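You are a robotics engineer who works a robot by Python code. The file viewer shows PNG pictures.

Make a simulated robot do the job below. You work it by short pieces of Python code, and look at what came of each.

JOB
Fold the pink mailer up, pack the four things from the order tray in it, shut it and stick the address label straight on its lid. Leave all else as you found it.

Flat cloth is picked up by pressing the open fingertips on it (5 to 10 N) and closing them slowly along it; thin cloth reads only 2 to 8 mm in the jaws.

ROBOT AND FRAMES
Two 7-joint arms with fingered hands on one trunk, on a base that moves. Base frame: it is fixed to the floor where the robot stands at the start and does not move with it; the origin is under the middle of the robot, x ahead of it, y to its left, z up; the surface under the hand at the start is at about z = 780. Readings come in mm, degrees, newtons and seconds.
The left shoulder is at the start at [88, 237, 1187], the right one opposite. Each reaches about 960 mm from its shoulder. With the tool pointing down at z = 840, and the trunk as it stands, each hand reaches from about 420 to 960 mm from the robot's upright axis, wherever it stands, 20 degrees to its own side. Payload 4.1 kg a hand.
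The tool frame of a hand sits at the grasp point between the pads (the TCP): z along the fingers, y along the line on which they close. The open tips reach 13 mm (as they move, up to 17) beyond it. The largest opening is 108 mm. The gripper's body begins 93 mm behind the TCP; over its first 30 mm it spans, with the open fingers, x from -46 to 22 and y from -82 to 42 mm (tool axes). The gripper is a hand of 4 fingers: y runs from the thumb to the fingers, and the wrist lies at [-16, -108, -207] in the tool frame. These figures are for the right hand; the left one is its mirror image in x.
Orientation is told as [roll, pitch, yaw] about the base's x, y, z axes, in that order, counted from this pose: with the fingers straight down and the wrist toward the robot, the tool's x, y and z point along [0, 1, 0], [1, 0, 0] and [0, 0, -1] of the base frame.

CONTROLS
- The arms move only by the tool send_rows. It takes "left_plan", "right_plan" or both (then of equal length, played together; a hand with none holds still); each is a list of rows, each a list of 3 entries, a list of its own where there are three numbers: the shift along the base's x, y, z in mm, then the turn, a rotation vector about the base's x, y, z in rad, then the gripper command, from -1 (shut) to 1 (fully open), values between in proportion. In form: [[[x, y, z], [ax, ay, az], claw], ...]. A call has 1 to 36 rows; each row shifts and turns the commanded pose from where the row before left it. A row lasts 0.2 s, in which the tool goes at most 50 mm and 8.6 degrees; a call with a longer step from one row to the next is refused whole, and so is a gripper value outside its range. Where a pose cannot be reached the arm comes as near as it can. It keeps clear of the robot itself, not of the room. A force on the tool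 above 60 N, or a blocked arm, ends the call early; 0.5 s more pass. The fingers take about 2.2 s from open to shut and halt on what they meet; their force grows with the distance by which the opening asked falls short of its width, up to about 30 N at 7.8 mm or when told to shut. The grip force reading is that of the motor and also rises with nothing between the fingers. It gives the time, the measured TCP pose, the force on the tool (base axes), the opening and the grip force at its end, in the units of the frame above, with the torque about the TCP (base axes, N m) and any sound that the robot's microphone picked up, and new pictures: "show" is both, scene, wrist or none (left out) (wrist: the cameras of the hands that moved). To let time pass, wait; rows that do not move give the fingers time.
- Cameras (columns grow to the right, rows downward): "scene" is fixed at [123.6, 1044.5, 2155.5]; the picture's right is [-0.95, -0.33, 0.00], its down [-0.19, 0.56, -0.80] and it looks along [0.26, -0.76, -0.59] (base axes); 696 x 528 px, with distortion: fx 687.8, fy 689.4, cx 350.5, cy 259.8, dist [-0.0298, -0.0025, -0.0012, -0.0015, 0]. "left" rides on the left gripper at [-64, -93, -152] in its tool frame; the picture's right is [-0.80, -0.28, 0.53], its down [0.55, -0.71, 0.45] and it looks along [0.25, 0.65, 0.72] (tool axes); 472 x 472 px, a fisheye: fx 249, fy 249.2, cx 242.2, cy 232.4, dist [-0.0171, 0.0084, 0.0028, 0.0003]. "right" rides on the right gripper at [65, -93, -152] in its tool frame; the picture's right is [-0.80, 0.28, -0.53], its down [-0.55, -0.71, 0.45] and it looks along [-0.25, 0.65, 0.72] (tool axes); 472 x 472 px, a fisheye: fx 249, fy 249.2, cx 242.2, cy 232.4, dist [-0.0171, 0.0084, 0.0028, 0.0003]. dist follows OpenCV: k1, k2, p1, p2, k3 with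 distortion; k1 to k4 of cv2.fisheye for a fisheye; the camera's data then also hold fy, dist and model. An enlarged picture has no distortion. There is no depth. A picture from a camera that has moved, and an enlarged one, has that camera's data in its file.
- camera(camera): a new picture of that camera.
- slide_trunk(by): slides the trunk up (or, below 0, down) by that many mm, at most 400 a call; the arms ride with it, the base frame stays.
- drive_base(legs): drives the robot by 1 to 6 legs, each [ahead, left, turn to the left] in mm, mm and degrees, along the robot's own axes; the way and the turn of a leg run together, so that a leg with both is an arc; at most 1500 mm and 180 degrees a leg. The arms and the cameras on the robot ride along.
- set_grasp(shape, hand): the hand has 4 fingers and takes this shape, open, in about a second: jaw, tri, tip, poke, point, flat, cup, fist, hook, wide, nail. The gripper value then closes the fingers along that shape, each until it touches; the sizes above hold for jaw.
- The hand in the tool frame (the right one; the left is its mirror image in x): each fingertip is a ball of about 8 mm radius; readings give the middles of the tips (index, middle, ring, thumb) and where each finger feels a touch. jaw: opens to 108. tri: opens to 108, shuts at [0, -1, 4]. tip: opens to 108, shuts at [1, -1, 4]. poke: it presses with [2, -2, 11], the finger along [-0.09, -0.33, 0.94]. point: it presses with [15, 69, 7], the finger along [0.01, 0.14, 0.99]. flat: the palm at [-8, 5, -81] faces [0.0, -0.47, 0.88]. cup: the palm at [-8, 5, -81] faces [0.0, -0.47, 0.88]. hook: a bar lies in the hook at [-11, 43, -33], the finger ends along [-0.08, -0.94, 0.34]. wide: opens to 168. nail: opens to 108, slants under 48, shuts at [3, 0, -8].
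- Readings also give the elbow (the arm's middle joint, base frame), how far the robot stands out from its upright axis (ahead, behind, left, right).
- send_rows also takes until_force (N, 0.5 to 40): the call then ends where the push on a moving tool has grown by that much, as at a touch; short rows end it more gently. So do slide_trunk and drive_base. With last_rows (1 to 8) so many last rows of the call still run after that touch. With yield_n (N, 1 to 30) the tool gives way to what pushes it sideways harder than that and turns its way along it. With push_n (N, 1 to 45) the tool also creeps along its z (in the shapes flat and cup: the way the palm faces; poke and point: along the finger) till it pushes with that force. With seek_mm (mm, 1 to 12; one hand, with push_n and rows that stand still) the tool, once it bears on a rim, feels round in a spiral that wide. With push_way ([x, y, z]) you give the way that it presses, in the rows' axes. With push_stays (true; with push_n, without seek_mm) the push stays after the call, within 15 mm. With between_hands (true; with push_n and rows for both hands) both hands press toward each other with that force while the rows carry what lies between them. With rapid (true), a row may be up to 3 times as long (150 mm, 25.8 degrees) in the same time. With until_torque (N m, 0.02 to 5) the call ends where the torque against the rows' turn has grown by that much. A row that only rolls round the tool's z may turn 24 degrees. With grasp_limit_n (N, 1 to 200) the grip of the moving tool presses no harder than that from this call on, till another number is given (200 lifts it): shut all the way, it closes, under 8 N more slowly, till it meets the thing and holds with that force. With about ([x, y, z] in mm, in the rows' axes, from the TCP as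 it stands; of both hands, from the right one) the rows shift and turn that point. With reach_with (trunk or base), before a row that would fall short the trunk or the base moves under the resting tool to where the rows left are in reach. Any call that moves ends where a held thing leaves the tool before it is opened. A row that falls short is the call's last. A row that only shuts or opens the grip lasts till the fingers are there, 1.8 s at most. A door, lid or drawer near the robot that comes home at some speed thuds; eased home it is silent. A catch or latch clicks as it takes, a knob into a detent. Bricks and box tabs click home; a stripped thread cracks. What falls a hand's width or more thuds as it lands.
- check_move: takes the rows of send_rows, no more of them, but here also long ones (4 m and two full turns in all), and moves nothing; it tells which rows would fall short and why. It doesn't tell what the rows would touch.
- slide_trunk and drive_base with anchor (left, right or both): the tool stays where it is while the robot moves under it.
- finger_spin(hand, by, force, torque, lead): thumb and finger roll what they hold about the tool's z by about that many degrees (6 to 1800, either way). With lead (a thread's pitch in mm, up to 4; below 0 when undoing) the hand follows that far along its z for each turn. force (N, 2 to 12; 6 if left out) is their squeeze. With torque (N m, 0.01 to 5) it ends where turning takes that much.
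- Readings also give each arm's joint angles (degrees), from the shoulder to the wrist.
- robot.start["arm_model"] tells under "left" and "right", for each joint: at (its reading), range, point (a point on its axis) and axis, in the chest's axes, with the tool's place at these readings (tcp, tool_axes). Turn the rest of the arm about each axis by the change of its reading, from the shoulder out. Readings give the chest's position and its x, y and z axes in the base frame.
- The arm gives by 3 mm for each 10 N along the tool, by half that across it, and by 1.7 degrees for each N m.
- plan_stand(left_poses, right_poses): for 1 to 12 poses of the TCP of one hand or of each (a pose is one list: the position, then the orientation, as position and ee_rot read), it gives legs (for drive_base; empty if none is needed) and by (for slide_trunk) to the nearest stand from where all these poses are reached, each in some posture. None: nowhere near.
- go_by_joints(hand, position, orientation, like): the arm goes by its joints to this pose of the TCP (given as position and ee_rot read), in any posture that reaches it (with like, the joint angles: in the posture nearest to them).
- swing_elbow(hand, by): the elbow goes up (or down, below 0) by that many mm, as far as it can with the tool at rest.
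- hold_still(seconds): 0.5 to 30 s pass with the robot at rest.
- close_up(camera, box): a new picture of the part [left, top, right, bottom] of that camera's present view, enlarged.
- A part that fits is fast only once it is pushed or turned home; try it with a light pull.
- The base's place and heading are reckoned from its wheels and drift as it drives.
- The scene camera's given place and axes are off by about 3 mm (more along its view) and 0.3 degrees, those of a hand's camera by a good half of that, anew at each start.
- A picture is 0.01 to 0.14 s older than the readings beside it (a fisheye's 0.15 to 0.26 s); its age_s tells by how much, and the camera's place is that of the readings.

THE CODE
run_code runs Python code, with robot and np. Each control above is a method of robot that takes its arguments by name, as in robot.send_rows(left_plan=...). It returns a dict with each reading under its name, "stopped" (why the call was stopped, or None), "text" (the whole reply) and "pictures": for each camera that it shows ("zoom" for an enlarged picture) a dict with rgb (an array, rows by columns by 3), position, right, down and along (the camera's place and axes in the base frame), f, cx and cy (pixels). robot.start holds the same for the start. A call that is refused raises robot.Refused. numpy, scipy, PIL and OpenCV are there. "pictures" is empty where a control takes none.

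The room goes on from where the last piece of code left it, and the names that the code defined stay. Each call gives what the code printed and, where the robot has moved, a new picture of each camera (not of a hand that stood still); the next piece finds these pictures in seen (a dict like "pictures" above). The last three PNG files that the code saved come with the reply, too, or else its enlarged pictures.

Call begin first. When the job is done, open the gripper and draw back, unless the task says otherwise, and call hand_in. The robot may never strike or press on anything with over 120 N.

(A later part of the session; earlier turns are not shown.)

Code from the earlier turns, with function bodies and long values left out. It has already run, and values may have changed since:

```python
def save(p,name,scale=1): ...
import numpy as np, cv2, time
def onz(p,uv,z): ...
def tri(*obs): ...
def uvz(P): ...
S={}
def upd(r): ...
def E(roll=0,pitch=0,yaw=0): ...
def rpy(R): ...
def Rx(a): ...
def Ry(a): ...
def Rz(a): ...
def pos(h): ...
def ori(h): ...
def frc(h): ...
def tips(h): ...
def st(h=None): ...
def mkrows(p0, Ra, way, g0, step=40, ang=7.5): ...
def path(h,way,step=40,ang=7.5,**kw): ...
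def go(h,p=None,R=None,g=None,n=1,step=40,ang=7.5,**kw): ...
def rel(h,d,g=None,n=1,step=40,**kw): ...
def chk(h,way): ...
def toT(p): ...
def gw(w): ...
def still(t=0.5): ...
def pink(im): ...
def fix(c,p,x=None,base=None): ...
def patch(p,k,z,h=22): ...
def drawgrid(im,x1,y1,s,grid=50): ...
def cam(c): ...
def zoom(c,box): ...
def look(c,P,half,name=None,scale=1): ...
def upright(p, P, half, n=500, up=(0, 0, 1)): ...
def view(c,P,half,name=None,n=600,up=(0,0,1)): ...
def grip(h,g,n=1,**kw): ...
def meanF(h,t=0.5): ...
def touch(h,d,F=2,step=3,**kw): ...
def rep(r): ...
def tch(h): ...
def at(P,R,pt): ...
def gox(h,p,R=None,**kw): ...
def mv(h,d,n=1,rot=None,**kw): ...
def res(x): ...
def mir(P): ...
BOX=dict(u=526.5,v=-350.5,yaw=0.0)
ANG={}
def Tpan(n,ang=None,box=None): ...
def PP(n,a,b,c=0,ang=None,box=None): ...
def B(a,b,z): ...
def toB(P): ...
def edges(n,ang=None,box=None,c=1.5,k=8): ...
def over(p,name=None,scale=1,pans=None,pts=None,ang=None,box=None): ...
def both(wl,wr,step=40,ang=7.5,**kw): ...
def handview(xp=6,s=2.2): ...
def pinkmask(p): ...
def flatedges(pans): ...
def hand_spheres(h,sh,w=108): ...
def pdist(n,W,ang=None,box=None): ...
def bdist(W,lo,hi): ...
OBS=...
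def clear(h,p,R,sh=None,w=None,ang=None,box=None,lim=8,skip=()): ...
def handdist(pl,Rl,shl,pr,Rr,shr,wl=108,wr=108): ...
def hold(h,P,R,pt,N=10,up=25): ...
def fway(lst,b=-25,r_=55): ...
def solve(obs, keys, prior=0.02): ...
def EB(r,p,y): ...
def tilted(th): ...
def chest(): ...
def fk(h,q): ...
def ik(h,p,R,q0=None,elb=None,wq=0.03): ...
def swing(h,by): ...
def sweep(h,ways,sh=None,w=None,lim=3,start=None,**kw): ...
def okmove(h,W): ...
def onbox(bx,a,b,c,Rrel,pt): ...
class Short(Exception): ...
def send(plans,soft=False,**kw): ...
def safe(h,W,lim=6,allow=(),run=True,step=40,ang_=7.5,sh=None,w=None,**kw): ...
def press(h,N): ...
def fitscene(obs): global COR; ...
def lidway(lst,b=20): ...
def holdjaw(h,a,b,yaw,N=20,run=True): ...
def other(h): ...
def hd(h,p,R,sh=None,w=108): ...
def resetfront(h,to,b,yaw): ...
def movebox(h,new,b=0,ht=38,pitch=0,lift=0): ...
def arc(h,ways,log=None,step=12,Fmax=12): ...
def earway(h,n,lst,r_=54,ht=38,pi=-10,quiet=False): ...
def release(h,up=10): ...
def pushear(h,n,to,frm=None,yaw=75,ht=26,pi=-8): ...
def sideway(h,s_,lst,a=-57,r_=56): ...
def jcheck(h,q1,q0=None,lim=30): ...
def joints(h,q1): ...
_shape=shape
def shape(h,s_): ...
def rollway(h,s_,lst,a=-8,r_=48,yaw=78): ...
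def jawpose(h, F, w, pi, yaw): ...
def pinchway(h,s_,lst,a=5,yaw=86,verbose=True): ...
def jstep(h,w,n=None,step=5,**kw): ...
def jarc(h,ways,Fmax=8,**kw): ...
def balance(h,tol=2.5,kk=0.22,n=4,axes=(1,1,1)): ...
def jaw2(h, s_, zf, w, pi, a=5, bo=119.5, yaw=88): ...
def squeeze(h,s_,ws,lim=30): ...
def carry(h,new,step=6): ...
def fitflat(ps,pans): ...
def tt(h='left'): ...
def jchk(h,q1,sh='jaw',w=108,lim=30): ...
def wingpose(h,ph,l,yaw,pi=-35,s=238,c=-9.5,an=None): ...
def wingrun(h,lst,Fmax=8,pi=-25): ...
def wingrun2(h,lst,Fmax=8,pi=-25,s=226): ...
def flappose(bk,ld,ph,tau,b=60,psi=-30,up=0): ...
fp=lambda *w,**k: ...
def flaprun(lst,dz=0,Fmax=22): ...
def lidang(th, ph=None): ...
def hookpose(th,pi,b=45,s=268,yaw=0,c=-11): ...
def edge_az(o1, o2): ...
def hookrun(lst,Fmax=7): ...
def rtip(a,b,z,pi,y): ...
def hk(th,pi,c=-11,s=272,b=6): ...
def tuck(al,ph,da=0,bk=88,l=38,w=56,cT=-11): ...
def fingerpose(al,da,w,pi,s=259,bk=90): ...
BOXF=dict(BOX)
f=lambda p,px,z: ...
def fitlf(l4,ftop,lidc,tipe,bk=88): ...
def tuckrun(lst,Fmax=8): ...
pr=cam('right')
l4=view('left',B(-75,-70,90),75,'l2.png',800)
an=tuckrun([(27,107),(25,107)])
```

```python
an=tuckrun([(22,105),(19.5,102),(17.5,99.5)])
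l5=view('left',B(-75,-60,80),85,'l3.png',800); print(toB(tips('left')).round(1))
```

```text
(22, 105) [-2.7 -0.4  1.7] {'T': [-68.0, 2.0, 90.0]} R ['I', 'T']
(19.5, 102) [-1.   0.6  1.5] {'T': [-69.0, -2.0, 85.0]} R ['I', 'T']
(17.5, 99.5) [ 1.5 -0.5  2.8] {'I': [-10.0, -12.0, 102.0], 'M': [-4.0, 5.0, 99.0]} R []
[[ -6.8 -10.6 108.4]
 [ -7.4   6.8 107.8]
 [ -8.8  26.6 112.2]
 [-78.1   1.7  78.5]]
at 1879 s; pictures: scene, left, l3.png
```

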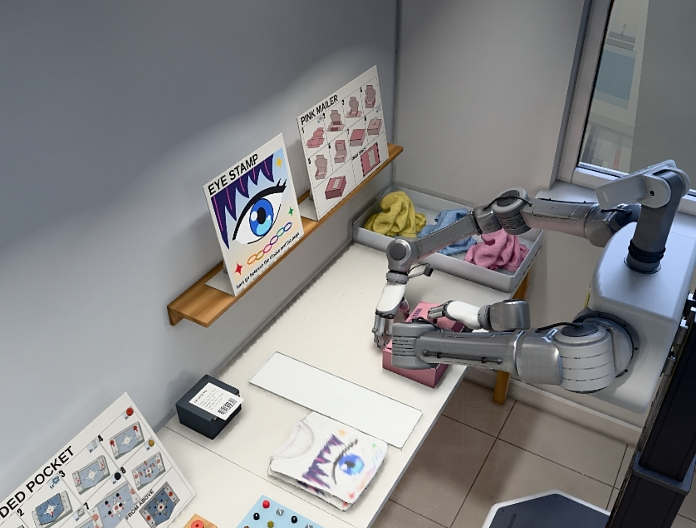

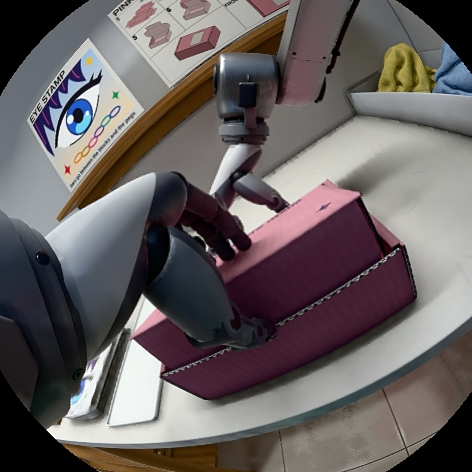

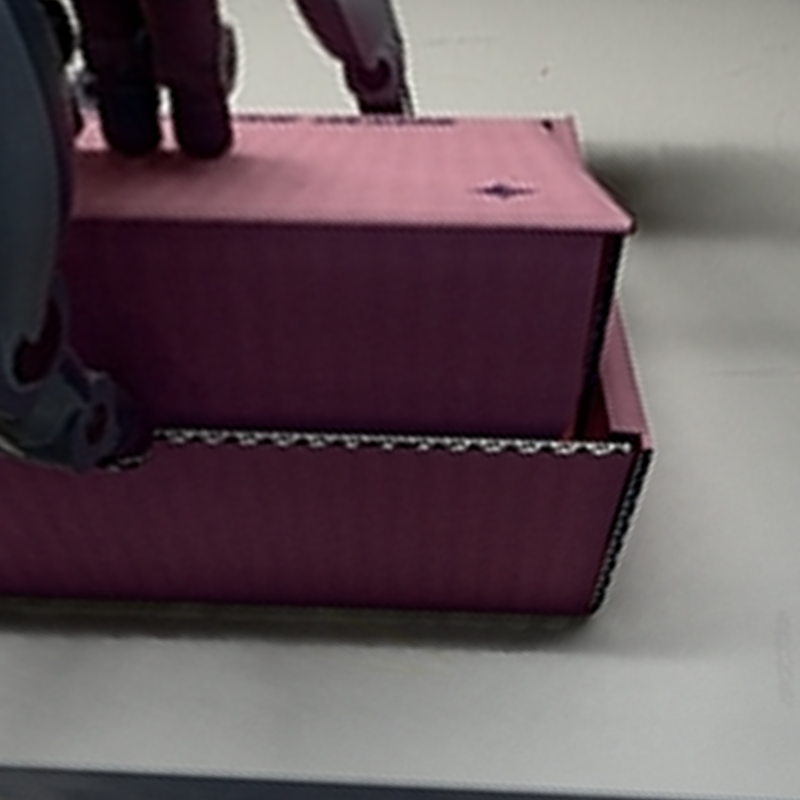

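```python
Ft=(tips('left')[0]+tips('left')[1])/2
def ftpose(F,w,pi): R=EB(0,pi,0); return at(F,R,[0.5,w/2+7.5,4]),R
for w,pi in ((68,-22),(76,-15),(84,-12)):
    p,R=ftpose(Ft+[0.5,0,-0.5],w,pi); jstep('left',(p,R,gw(w)),step=3,soft=True)
print(meanF('left'),tch('left'),toB(tips('left')).round(1))
```

```text
[ 0.1  -0.05 -0.18] None [[  -8.   -13.   108.5]
 [  -7.     6.6  108.5]
 [  -6.4   23.9  112.3]
 [-104.9    3.2   89.5]]
at 1882 s; pictures: scene, left
```

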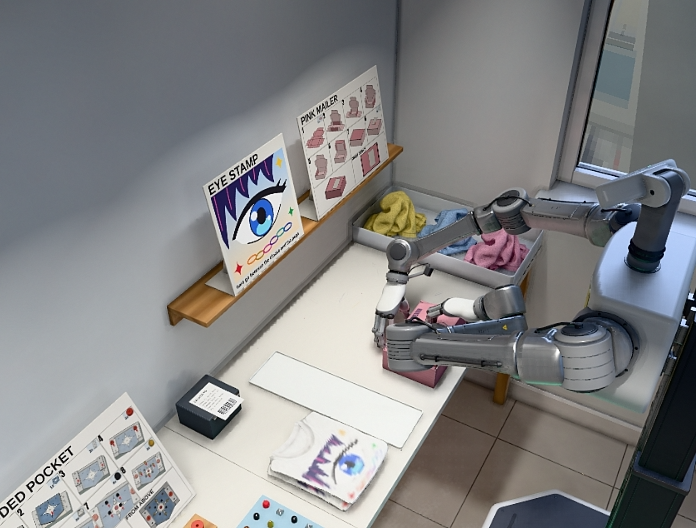

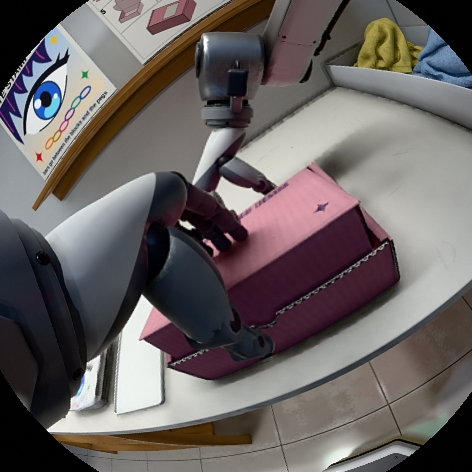

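```python
mv('left',[-28,0,12],4)
for i in range(7):
    r=touch('left',[0.5,0,-6],5,2,soft=True); F=meanF('left'); print(r['stopped'] and r['stopped'][:60],F.round(1),toB(tips('left'))[:2].round(1).tolist(),r.get('sound'), [k for k in r if 'sound' in k or 'heard' in k])
    if F[2]>5.5 or toB(tips('left'))[1][2]<79.5: break
l5=view('left',B(-60,-40,70),100,'l3.png',800)
```

```text
None [-0.2  0.6  0.5] [[-34.8, -13.5, 114.4], [-35.8, 6.8, 115.4]] None []
None [-0.   0.3  1.7] [[-32.8, -13.1, 108.3], [-33.2, 7.3, 107.8]] None []
None [0.2 0.7 0.7] [[-32.7, -13.0, 102.2], [-33.0, 6.2, 103.6]] None []
None [0.2 0.6 2.3] [[-34.0, -12.7, 96.5], [-34.3, 6.5, 97.9]] None []
None [-0.1 -0.3  1.4] [[-31.6, -13.2, 90.2], [-32.0, 5.9, 91.9]] None []
None [-0.2 -0.7  1.9] [[-33.2, -11.9, 83.8], [-33.3, 8.5, 84.0]] None []
None [-0.1  0.3  1.5] [[-31.1, -13.0, 78.1], [-31.9, 6.6, 79.4]] None []
at 1895 s; pictures: scene, left, l3.png
```

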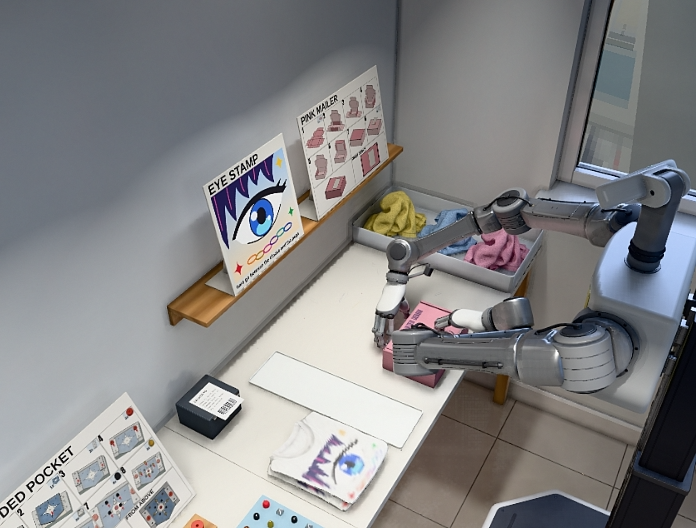

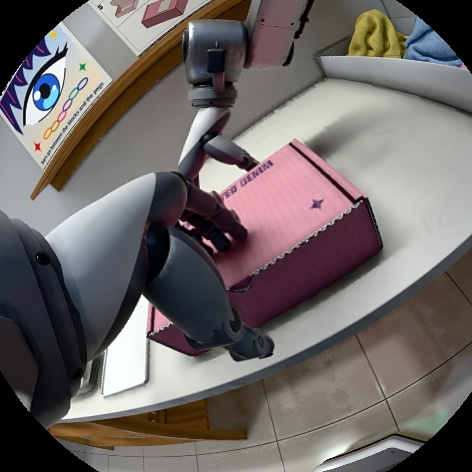

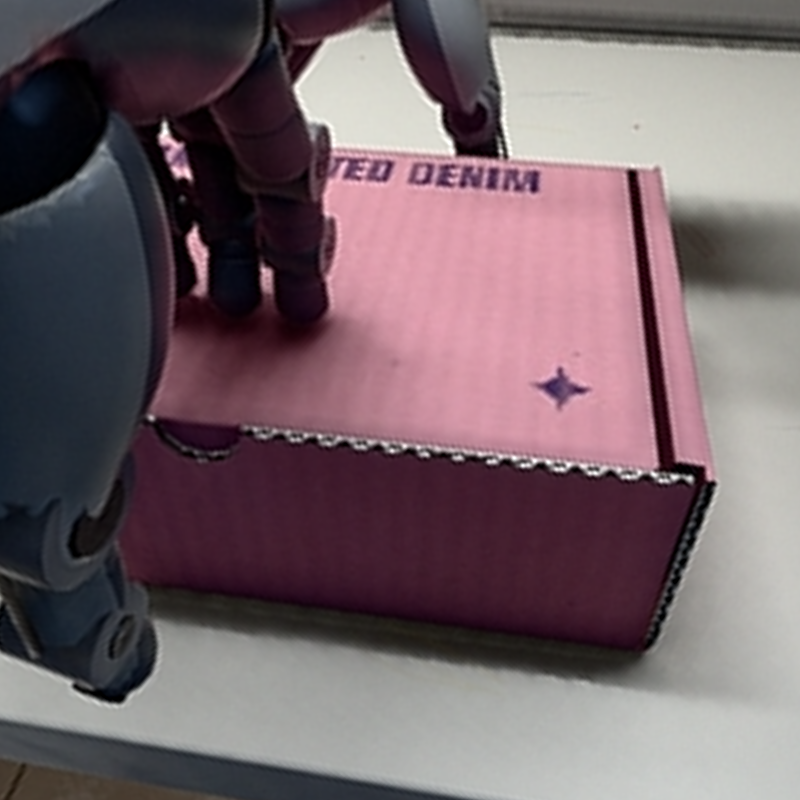

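```python
r=touch('left',[0,0,-4],3,1,soft=True); print(r['stopped'],meanF('left'),toB(tips('left'))[:2].round(1).tolist()); print(r['text'][:300])
mv('left',[0,0,12],6); mv('left',[0,0,50],3)
safe('right',[(pos('right')+[20,0,5],ori('right')),(pos('right')+[40,-40,90],ori('right')),(np.array([520,-470,930.]),EB(0,-5,70)),(np.array([430,-470,900.]),EB(0,-15,75))],lim=2,allow=('table','back','lid'))
still(2)
ANG.update(back=89,lid=91,flap=90,wL=90,wR=90)
pl=cam('left'); over(pl,'l.png',2); pr=cam('right'); over(pr,'r.png',2)
r1=view('right',B(-30,-110,60),75,'r1.png',800)
```

```text
stopped in row 4 (left hand): the force on the tool changed by as much as was asked; the commanded pose now lies on the row's line, as far along as the tool got [0.13 0.24 1.47] [[-31.9, -12.5, 76.8], [-33.1, 7.5, 77.4]]
time: 1896.5
left_position: [305.6, -340.7, 850.9]
left_ee_rot: [-0.1, -12.2, -11.4]
left_contact_force: [0.2, -0.7, 0.9]
left_wrist_torque: [0.01, -0.07, -0.02]
left_gripper_width: 85.8
left_grip_force: 0.0
left_shape: jaw
left_fingertips: [[-9.8, 50.3, 5.3], [9.8, 49.7, 3.8], [27.8, 50.6, 0.3], [6
at 1905 s; pictures: scene, right, left, l.png, r.png, r1.png
```

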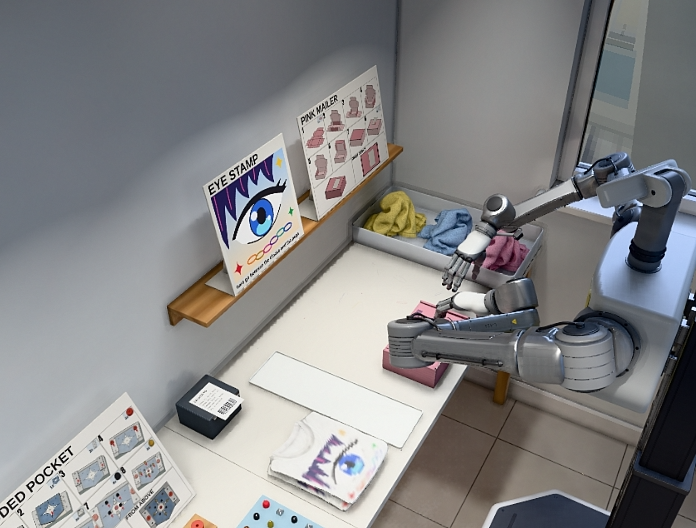

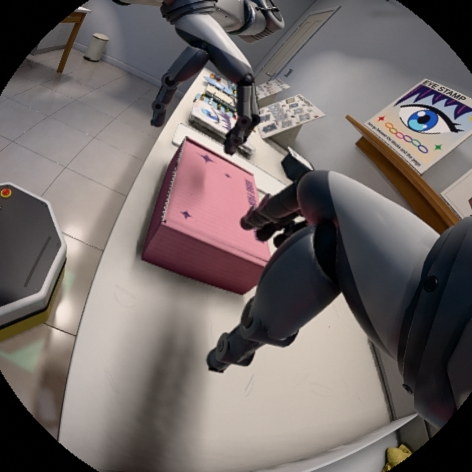

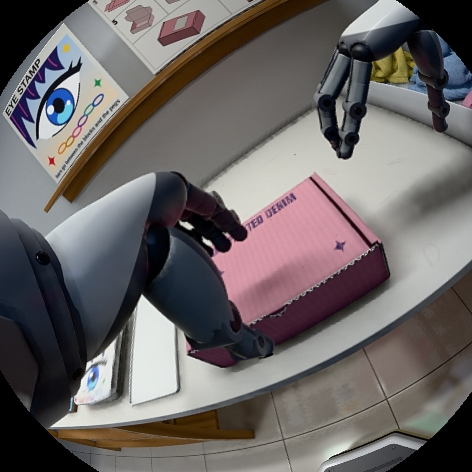

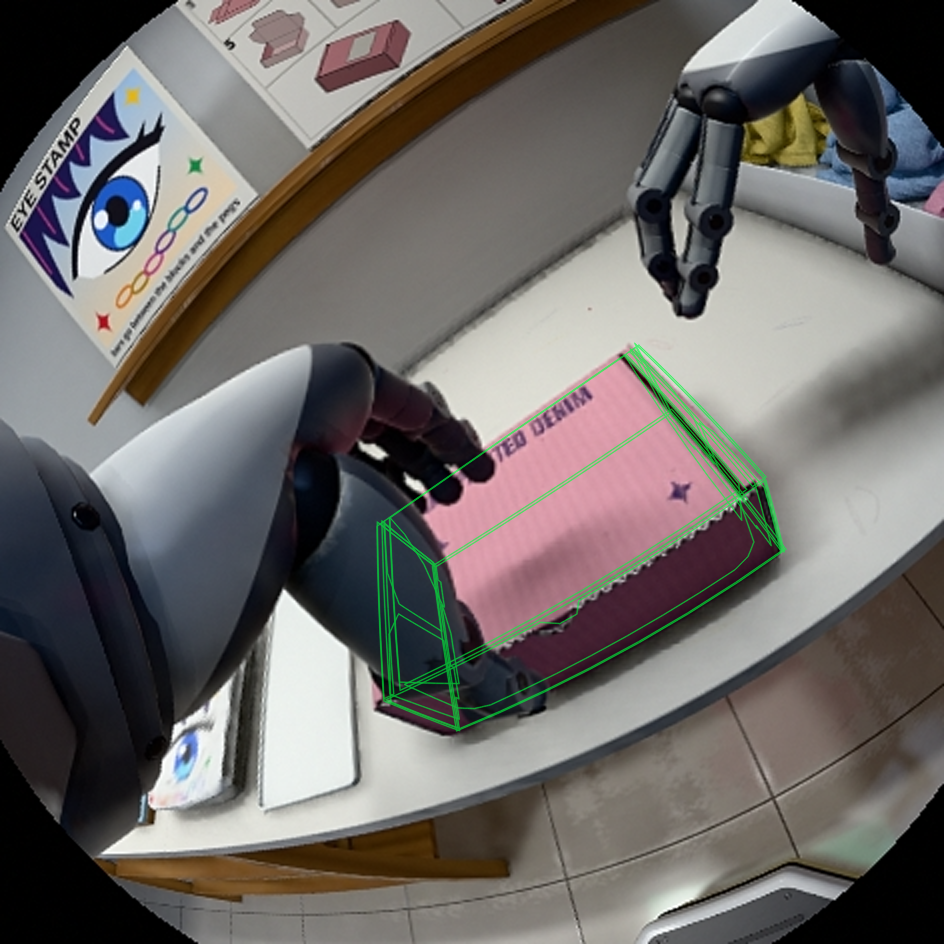

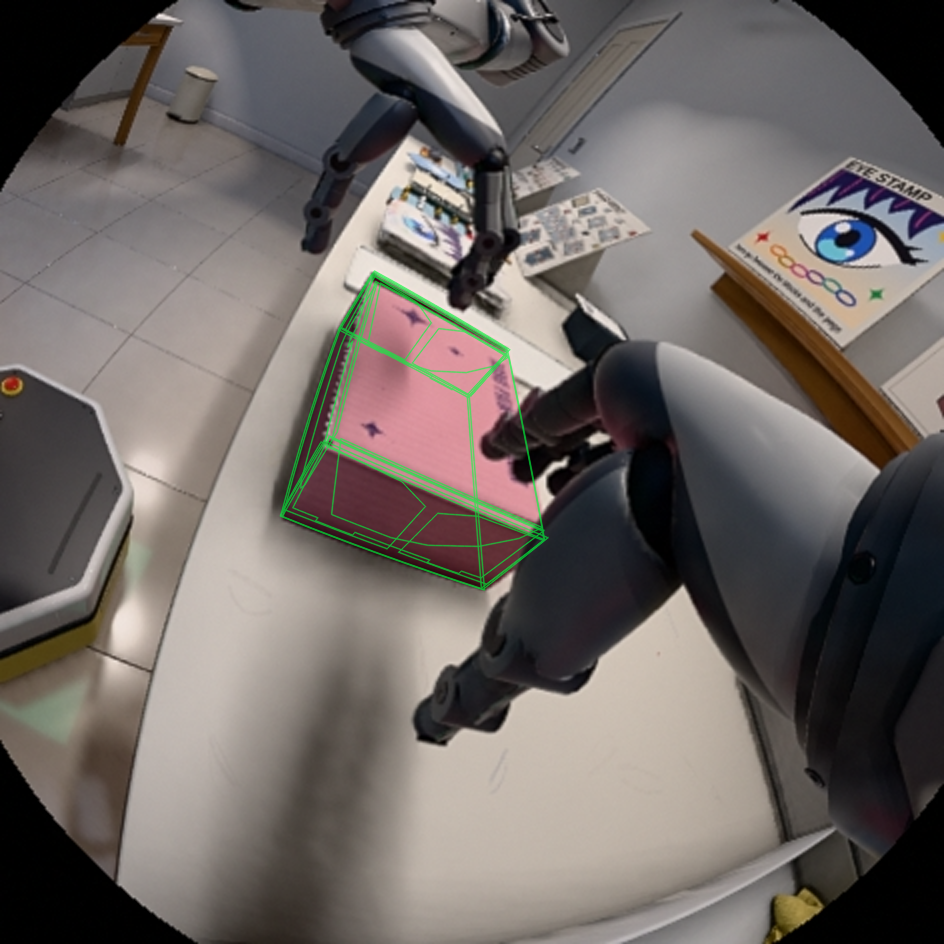

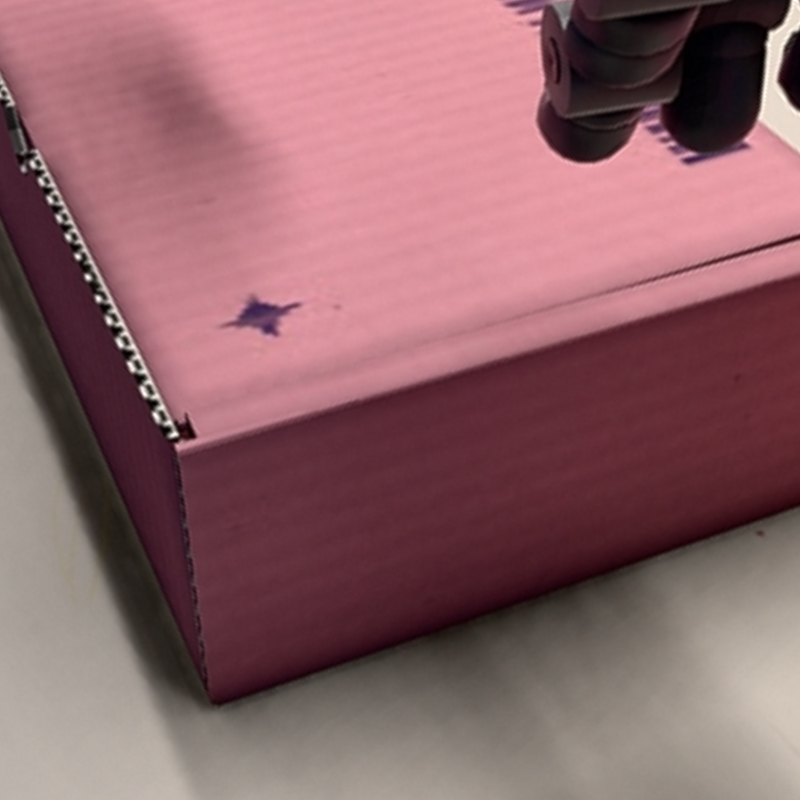

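```python
safe('left',[(np.array([420,-150,950.]),EB(0,-15,-10)),(np.array([620,130,930.]),E(0,-35,0))])
safe('right',[(np.array([560,-480,1000.]),EB(0,-35,20)),(np.array([600,-520,1060.]),E(0,-45,0))],lim=20)
still(); st()
pr=cam('right'); save(pr,'r.png',2)
d1=view('left',np.array([810,175,840.]),100,'d1.png',800)
```

```text
L p [619.4 130.  927.6] rpy [ -0.2 -34.7   0.6] F [-1.   0.  -0.3] w 86.1 gf 0.1 jaw elb [ 245.  371. 1220.] q [  63   65 -104  103  -26  -55  130]
R p [ 598.8 -517.3 1061.4] rpy [ -0.  -45.3  -0.1] F [ 0.1  0.4 -0.3] w 104.7 gf 0.0 jaw elb [ 105. -737. 1128.] q [ 21  69 -40 114 -23 -42  95]
at 1912 s; pictures: scene, right, left, r.png, d1.png
```

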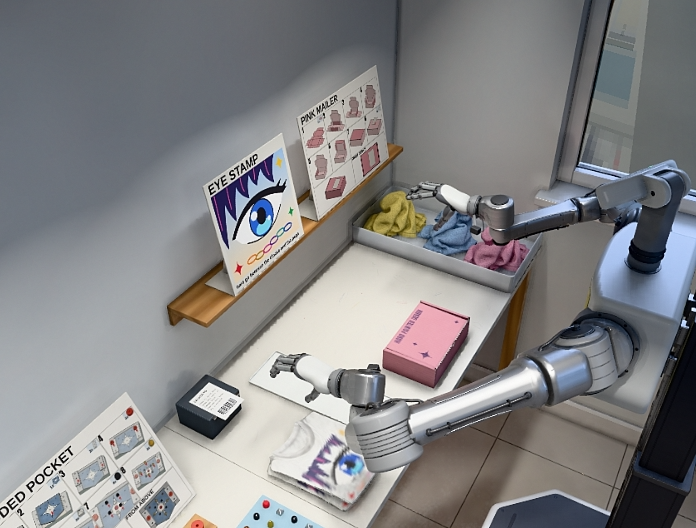

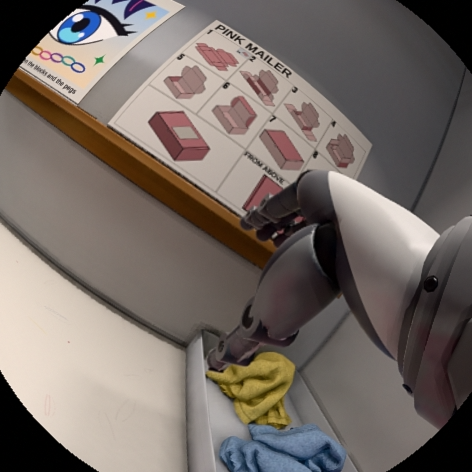

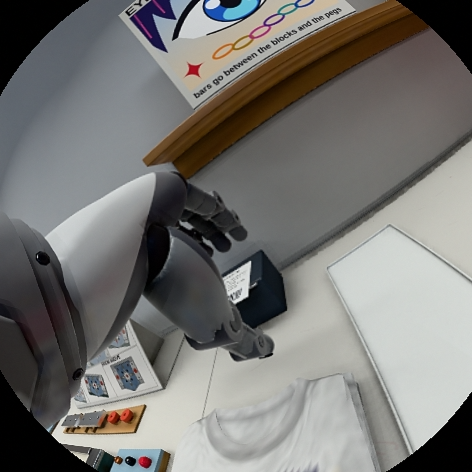

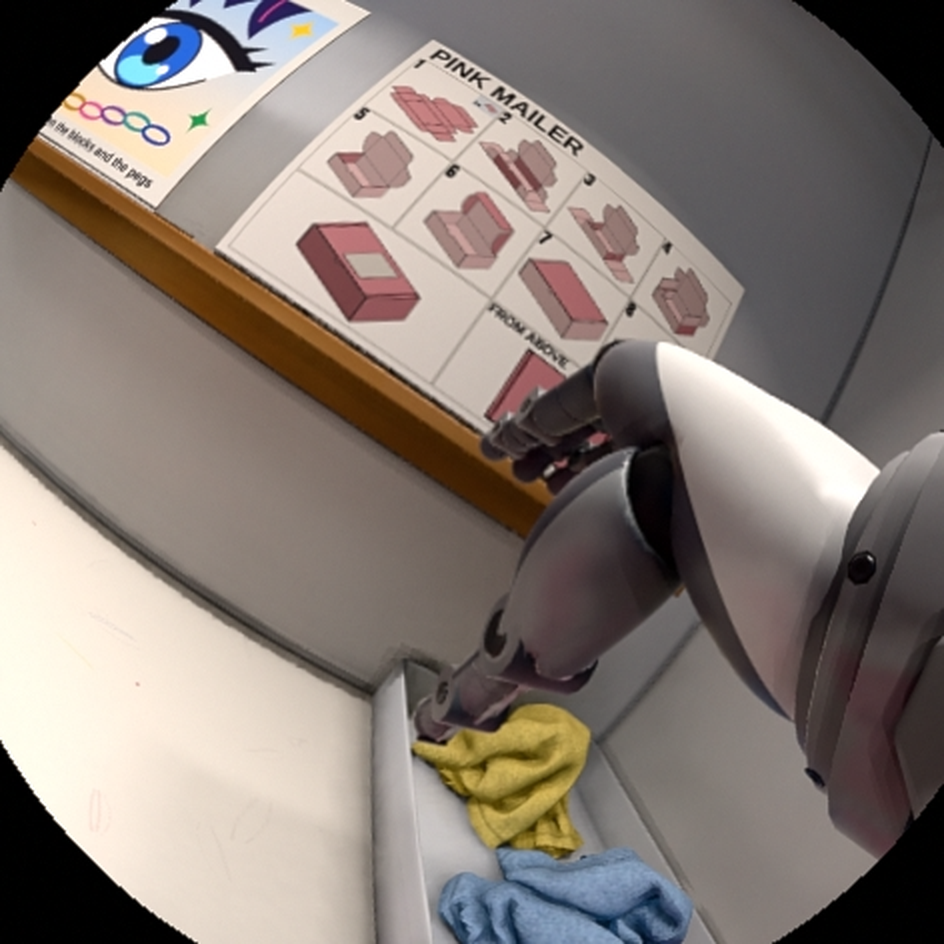

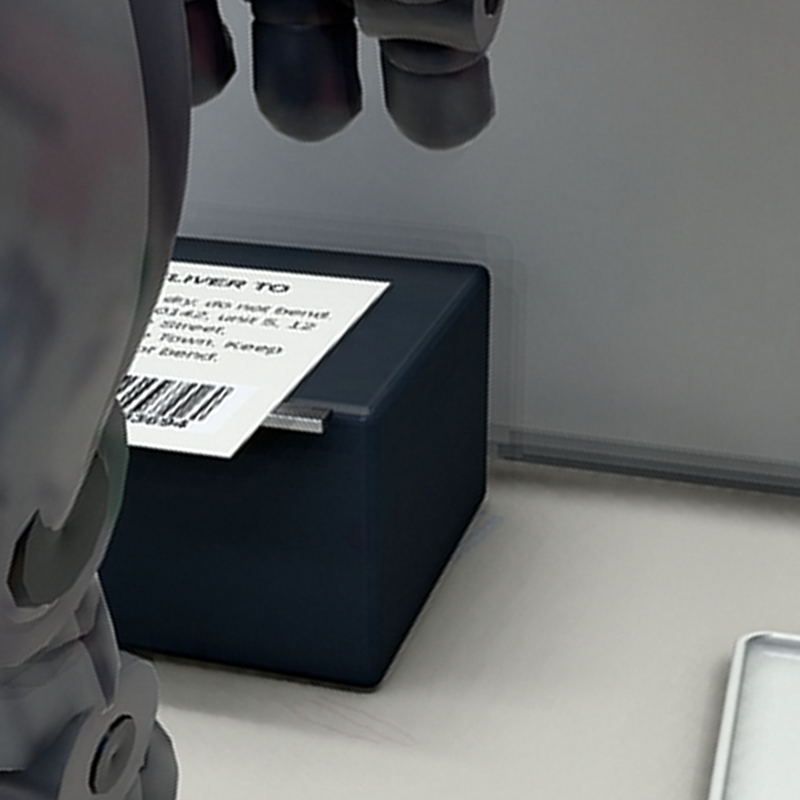

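```python
safe('right',[(np.array([620,-570,1020.]),E(0,-40,-15))],lim=20)
safe('left',[(np.array([680,290,950.]),E(0,-25,5))],lim=20)
still(); st()
c1=view('right',np.array([825,-600,1130.]),95,'c1.png',800)
d2=view('left',np.array([815,200,845.]),85,'d2.png',800)
d3=look('scene',np.array([815,200,845.]),80,'d3.png')
```

```text
L p [679.4 290.7 949.2] rpy [  0.  -24.9   4.8] F [0.5 0.8 0. ] w 86.1 gf 0.1 jaw elb [ 221.  394. 1263.] q [  68   73 -105   85  -17  -26  130]
R p [ 619.2 -570.5 1021.9] rpy [ -0.1 -40.  -14.7] F [0.1 0.  0. ] w 104.7 gf 0.0 jaw elb [ 129. -723. 1115.] q [ 24  65 -43 109 -17 -55  92]
at 1915 s; pictures: scene, right, left, c1.png, d2.png, d3.png
```

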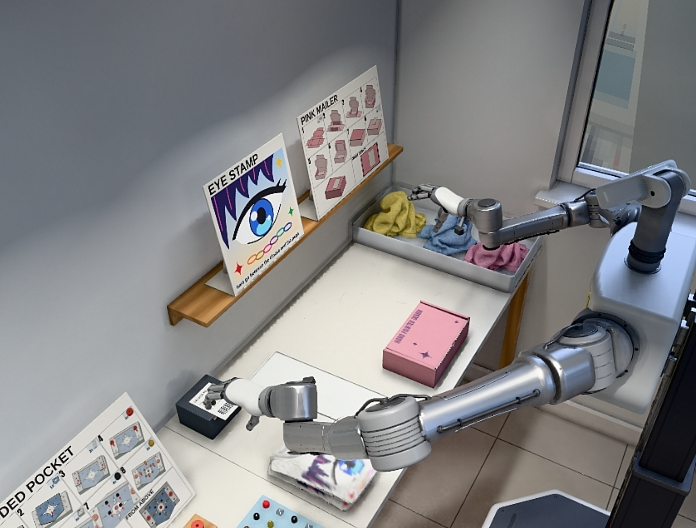

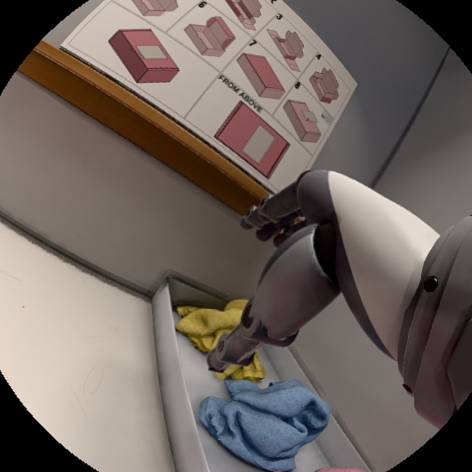

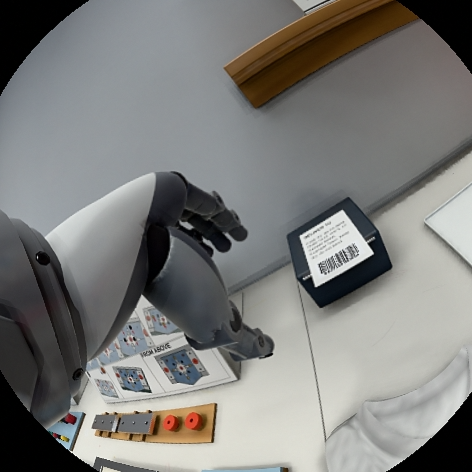

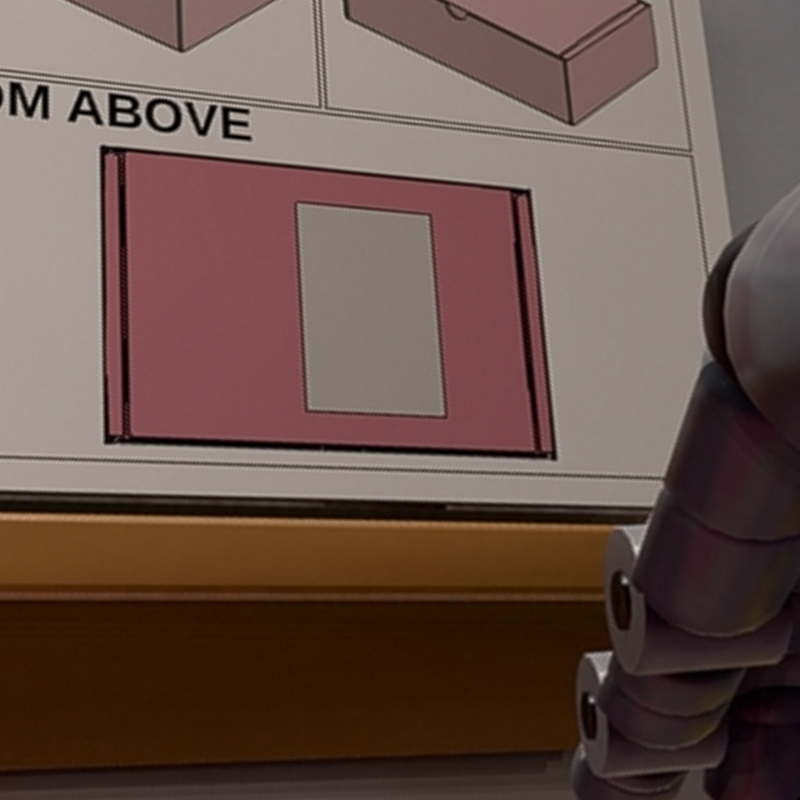

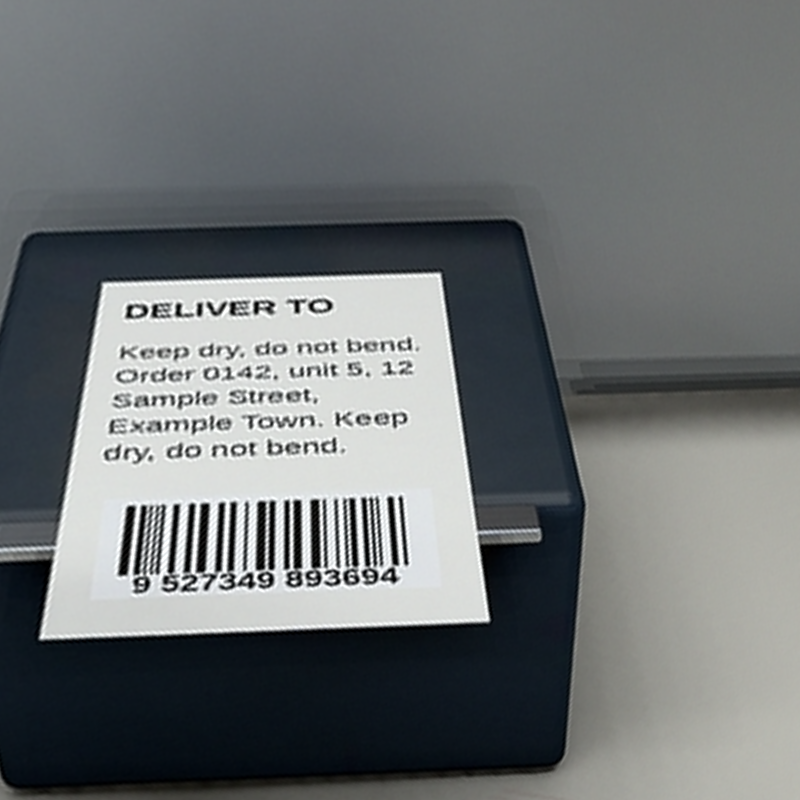

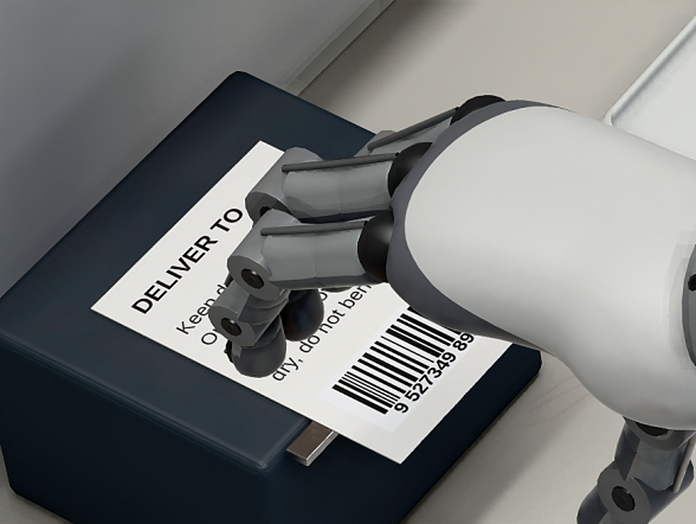

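```python
H=cv2.getPerspectiveTransform(np.float32([(103,147),(529,190),(555,458),(106,442)]),np.float32([(78.5,120),(78.5,-120),(-78.5,-120),(-78.5,120)]))
L=cv2.perspectiveTransform(np.float32([[(296,202),(431,214),(446,418),(307,411)]]),H)[0]; print(L.round(1),L.mean(0).round(1))
for nm,(p1,p2) in dict(fr=((390,283),(441,272)),nr=((230,457),(490,622)),barR=((325,420),(541,530)),barRb=((322,432),(541,541))).items(): print(nm,tri((d1,p1),(d2,p2)))
for nm,(p1,p2) in dict(fl=((91,310),(102,282)),nl=((403,463),(40,639)),fr=((262,141),(441,272))).items(): print('scene',nm,tri((d3,p1),(d2,p2)))
```

```text
[[ 57.7  18.1]
 [ 58.  -58.9]
 [-58.7 -58.6]
 [-58.3  17.7]] [ -0.3 -20.4]
fr (array([847.12, 189.17, 857.09]), array([0.06, 0.06]))
nr (array([733.98, 188.75, 856.49]), array([0.16, 0.16]))
barR (array([759.02, 176.92, 855.53]), array([0.45, 0.45]))
barRb (array([758.06, 177.09, 853.33]), array([0.1, 0.1]))
scene fl (array([857.37, 263.5 , 855.28]), array([4.86, 4.86]))
scene nl (array([740.8 , 263.06, 856.69]), array([5.57, 5.57]))
scene fr (array([859.8 , 185.59, 853.24]), array([4.3, 4.3]))
at 1915 s; pictures: none, as the robot has not moved
```

```python
def PU(dn,yaw=0):  # palm up, tool z forward, dn degrees below level
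    R=np.array([[0,0,1],[-1,0,0],[0,-1,0]],float); return Rz(yaw)@Ry(dn)@R
print(PU(0),np.linalg.det(PU(0)))
OBS['disp']=OBS.get('disp'); print(OBS['bin']); del OBS['disp']
pg=at([746.5,227,856.5],PU(8),[0,0,3.5]); print(pg,clear('left',pg,PU(8),'jaw',26,lim=30))
pa=at(B(-45,-20,112),PU(20),[0,0,3.5])
for q0 in ([60,50,-70,80,0,30,-60],[50,40,-50,90,60,0,-120],[60,60,-90,90,-60,40,0],[40,40,-40,90,-100,-30,30],[60,60,-80,90,90,-40,-150]):
    q,e,P=ik('left',pg,PU(8),q0); q1,e1,P1=ik('left',np.array([560,130,960.]),PU(12),q); q2,e2,P2=ik('left',pa,PU(20),q1)
    print(q.round(),round(e,1),P[3].round(),'|',q1.round(),round(e1,1),'|',q2.round(),round(e2,1),P2[3].round())
```

```text
[[ 0.  0.  1.]
 [-1.  0.  0.]
 [ 0. -1.  0.]] 1.0
([330, -900, 780], [900, -630, 850])
[743.03 227.   856.99] {'table': ('M1', 23.5)}
[  52.   50.  -63.   57. -124.   29.   30.] 0.2 [ 270.  317. 1132.] | [  47.   65.  -55.  113. -142.   64.   64.] 0.0 | [  56.    3.  -69.   98. -160.  104.   88.] 0.0 [ 305.   21. 1044.]
[  43.   47.  -63.   73.   27.  -36. -121.] 0.0 [ 242.  315. 1084.] | [  36.   61.  -60.  124.   20.  -70. -104.] 0.0 | [  45.   -0.  -81.  104.   10. -108.  -84.] 0.0 [250.  21. 984.]
[  59.   51.  -78.   57. -120.   23.   38.] 0.1 [ 286.  313. 1163.] | [  57.   68.  -69.  113. -141.   60.   72.] 0.0 | [  63.    4.  -75.   97. -152.  100.   96.] 0.0 [ 331.   15. 1086.]
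[  51.   50.  -61.   57. -125.   29.   29.] 0.0 [ 267.  317. 1126.] | [  45.   65.  -53.  113. -142.   65.   63.] 0.0 | [  55.    2.  -68.   98. -161.  105.   86.] 0.0 [ 301.   22. 1039.]
[  43.   47.  -63.   73.   27.  -36. -121.] 0.1 [ 242.  315. 1083.] | [  36.   61.  -60.  124.   20.  -70. -104.] 0.0 | [  44.   -0.  -81.  104.   10. -108.  -85.] 0.0 [249.  21. 983.]
at 1915 s; pictures: none, as the robot has not moved
```

```python
safe('right',[(np.array([540,-500,1010.]),E(0,-25,20)),(np.array([520,-470,960.]),E(0,-10,55))],lim=20)
safe('left',[(np.array([600,230,1000.]),E(0,-45,0))],lim=20)
r=rep(robot.slide_trunk(by=-70,anchor='both')); st()
for q0 in ([43,47,-63,73,27,-36,-121],[52,50,-63,57,-124,29,30]):
    q,e,P=ik('left',pg,PU(8),q0); q1,e1,P1=ik('left',np.array([600,230,980.]),PU(10),q); q2,e2,P2=ik('left',pa,PU(18),q1)
    print(q.round(),round(e,1),P[3].round(),'|',q1.round(),round(e1,1),'|',q2.round(),round(e2,1),P2[3].round()); print(jchk('left',q1))
```

```text
L p [ 597.7  230.8 1003. ] rpy [ -0.1 -45.3   0.1] F [-0.2  0.3  0.2] w 86.1 gf 0.1 jaw elb [ 141.  437. 1226.] q [ 60  86 -93 111 -37 -46 135]
R p [ 523.5 -469.   954.4] rpy [ 0.1 -9.9 54.8] F [-0.8  0.3  0.5] w 104.7 gf 0.1 jaw elb [ 195. -697. 1346.] q [ 104   81 -141  108   23   18   62]
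[  47.   53.  -62.   81.   31.  -42. -122.] 0.0 [ 243.  337. 1056.] | [  42.   77.  -57.  121.   35.  -57. -111.] 0.0 | [  59.    3.  -84.  112.   24. -112.  -72.] 0.1 [313.  17. 995.]
({}, array([ 33., 189., 980.]), array([ 604.,  437., 1226.]), array([[ 593.,  231., 1005.],
       [ 599.,  257., 1001.],
       [ 599.,  279., 1000.],
       [ 598.,  291., 1002.],
       [ 600.,  288., 1002.],
       [ 603.,  268.,  995.],
       [ 600.,  230.,  980.]]))
[  54.   55.  -62.   65. -123.   35.   32.] 0.0 [ 265.  337. 1102.] | [  53.   79.  -57.  104. -124.   51.   49.] 0.0 | [  68.    4.  -71.  101. -149.  107.   96.] 0.0 [ 343.   10. 1051.]
({}, array([ 34., 115., 965.]), array([ 600.,  437., 1226.]), array([[ 593.,  231., 1005.],
       [ 584.,  164., 1009.],
       [ 568.,  125.,  999.],
       [ 559.,  116.,  983.],
       [ 563.,  133.,  969.],
       [ 579.,  174.,  966.],
       [ 600.,  230.,  980.]]))
at 1921 s; pictures: scene, right, left
```

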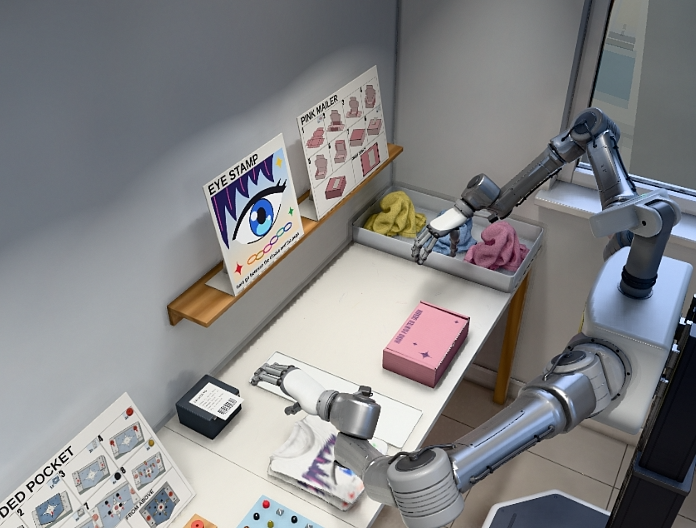

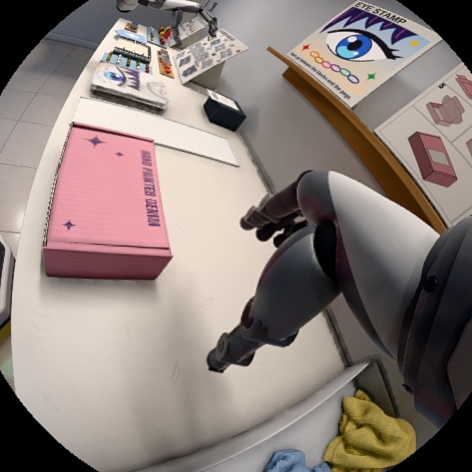

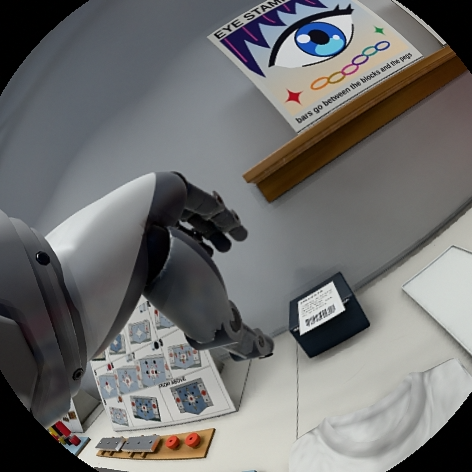

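```python
r=rep(robot.slide_trunk(by=100,anchor='both')); st(); print(S['chest position'])
for q0 in ([43,47,-63,73,27,-36,-121],[52,50,-63,57,-124,29,30]):
    q,e,P=ik('left',pg,PU(8),q0); q1,e1,P1=ik('left',np.array([600,230,980.]),PU(10),q); q2,e2,P2=ik('left',pa,PU(15),q1)
    print(q.round(),round(e,1),P[3].round(),'|',q1.round(),round(e1,1),'|',q2.round(),round(e2,1),P2[3].round()); print(jchk('left',q1)[:3])
```

```text
L p [ 598.7  231.4 1001.8] rpy [ -0.2 -45.3   0.1] F [-0.1 -0.3  0.2] w 86.1 gf 0.1 jaw elb [ 163.  427. 1266.] q [ 52  78 -94 101 -48 -50 143]
R p [ 524.4 -468.9  955.2] rpy [ 0.2 -9.9 54.8] F [-0.4 -0.6 -0.7] w 104.7 gf 0.1 jaw elb [ 216. -709. 1360.] q [  82   78 -124  104   29   13   49]
[-113.4, -138.5, 1293.0]
[  42.   44.  -63.   67.   25.  -32. -121.] 0.0 [ 242.  298. 1099.] | [  34.   69.  -58.  113.   24.  -52. -110.] 0.0 | [  38.   -1.  -83.   99.   -2. -103.  -87.] 0.0 [215.  24. 989.]
({}, array([ 31., 186., 980.]), array([ 602.,  425., 1297.]))
[  50.   46.  -64.   51. -122.   25.   27.] 0.0 [ 271.  300. 1146.] | [  43.   72.  -55.  100. -135.   46.   51.] 0.0 | [  59.    3.  -79.   95. -161.   99.   97.] 0.0 [ 314.   15. 1093.]
({}, array([ 40., 118., 962.]), array([ 600.,  425., 1297.]))
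at 1923 s; pictures: scene
```

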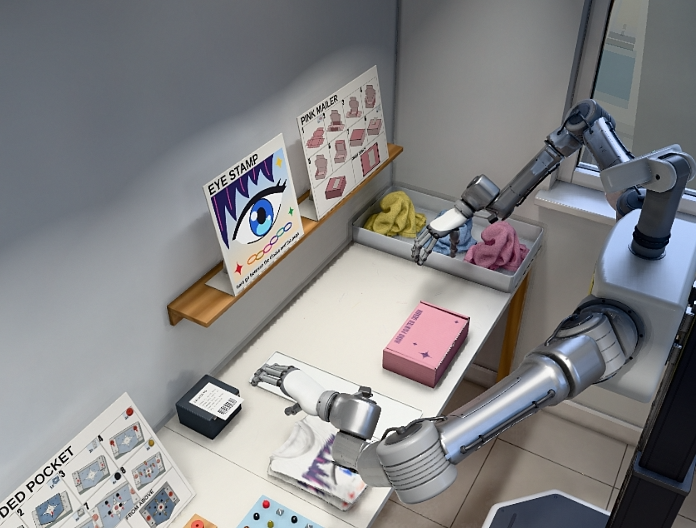

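```python
_shape('left','tri'); grip('left',gw(26),3)
q1,e1,P1=ik('left',np.array([600,230,1010.]),PU(10),[34,69,-58,113,24,-52,-110]); print(q1.round(),jchk('left',q1,w=26)[:3])
joints('left',q1); st('left')
W=[(pg+[-60,0,30],PU(8)),(pg+[-35,0,0],PU(8))]
print(okmove('left',W+[(pg,PU(8)),(pg+[-30,0,40],PU(8)),(np.array([560,130,960.]),PU(12)),(np.array([420,-150,950.]),PU(15)),(pa,PU(15))]))
safe('left',W,sh='jaw',w=26,lim=10); gox('left',*W[-1]); still(); st('left'); print(tips('left'),tt())
d4=view('left',np.array([770,227,857.]),75,'d4.png',800)
d5=look('scene',np.array([750,227,850.]),80,'d5.png')
```

```text
[  36.   71.  -57.  116.   27.  -54. -110.] ({}, array([  32.,  187., 1003.]), array([ 602.,  425., 1297.]))
L p [ 599.9  230.2 1009.9] rpy [ -0.5  80.  179.6] F [ 0.3 -0.6 -0.3] w 26.8 gf 0.0 tri elb [ 148.  421. 1208.] q [  36   72  -58  116   26  -53 -109]
(True, 'every row is in reach')
L p [706.8 227.4 856.2] rpy [   1.3   82.  -178.8] F [-0.4  0.2  0.2] w 26.7 gf 0.1 tri elb [ 214.  326. 1102.] q [  38   49  -64   76   18  -34 -114]
[[708.1  235.44 835.6 ]
 [708.19 218.24 835.74]
 [649.29 200.25 871.03]
 [712.03 226.07 875.87]] [[-8.1, 20.2, 4.1], [9.1, 20.1, 4.2], [27.3, -6.6, -59.0], [1.4, -20.2, 2.4]]
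at 1934 s; pictures: scene, left, d4.png, d5.png
```

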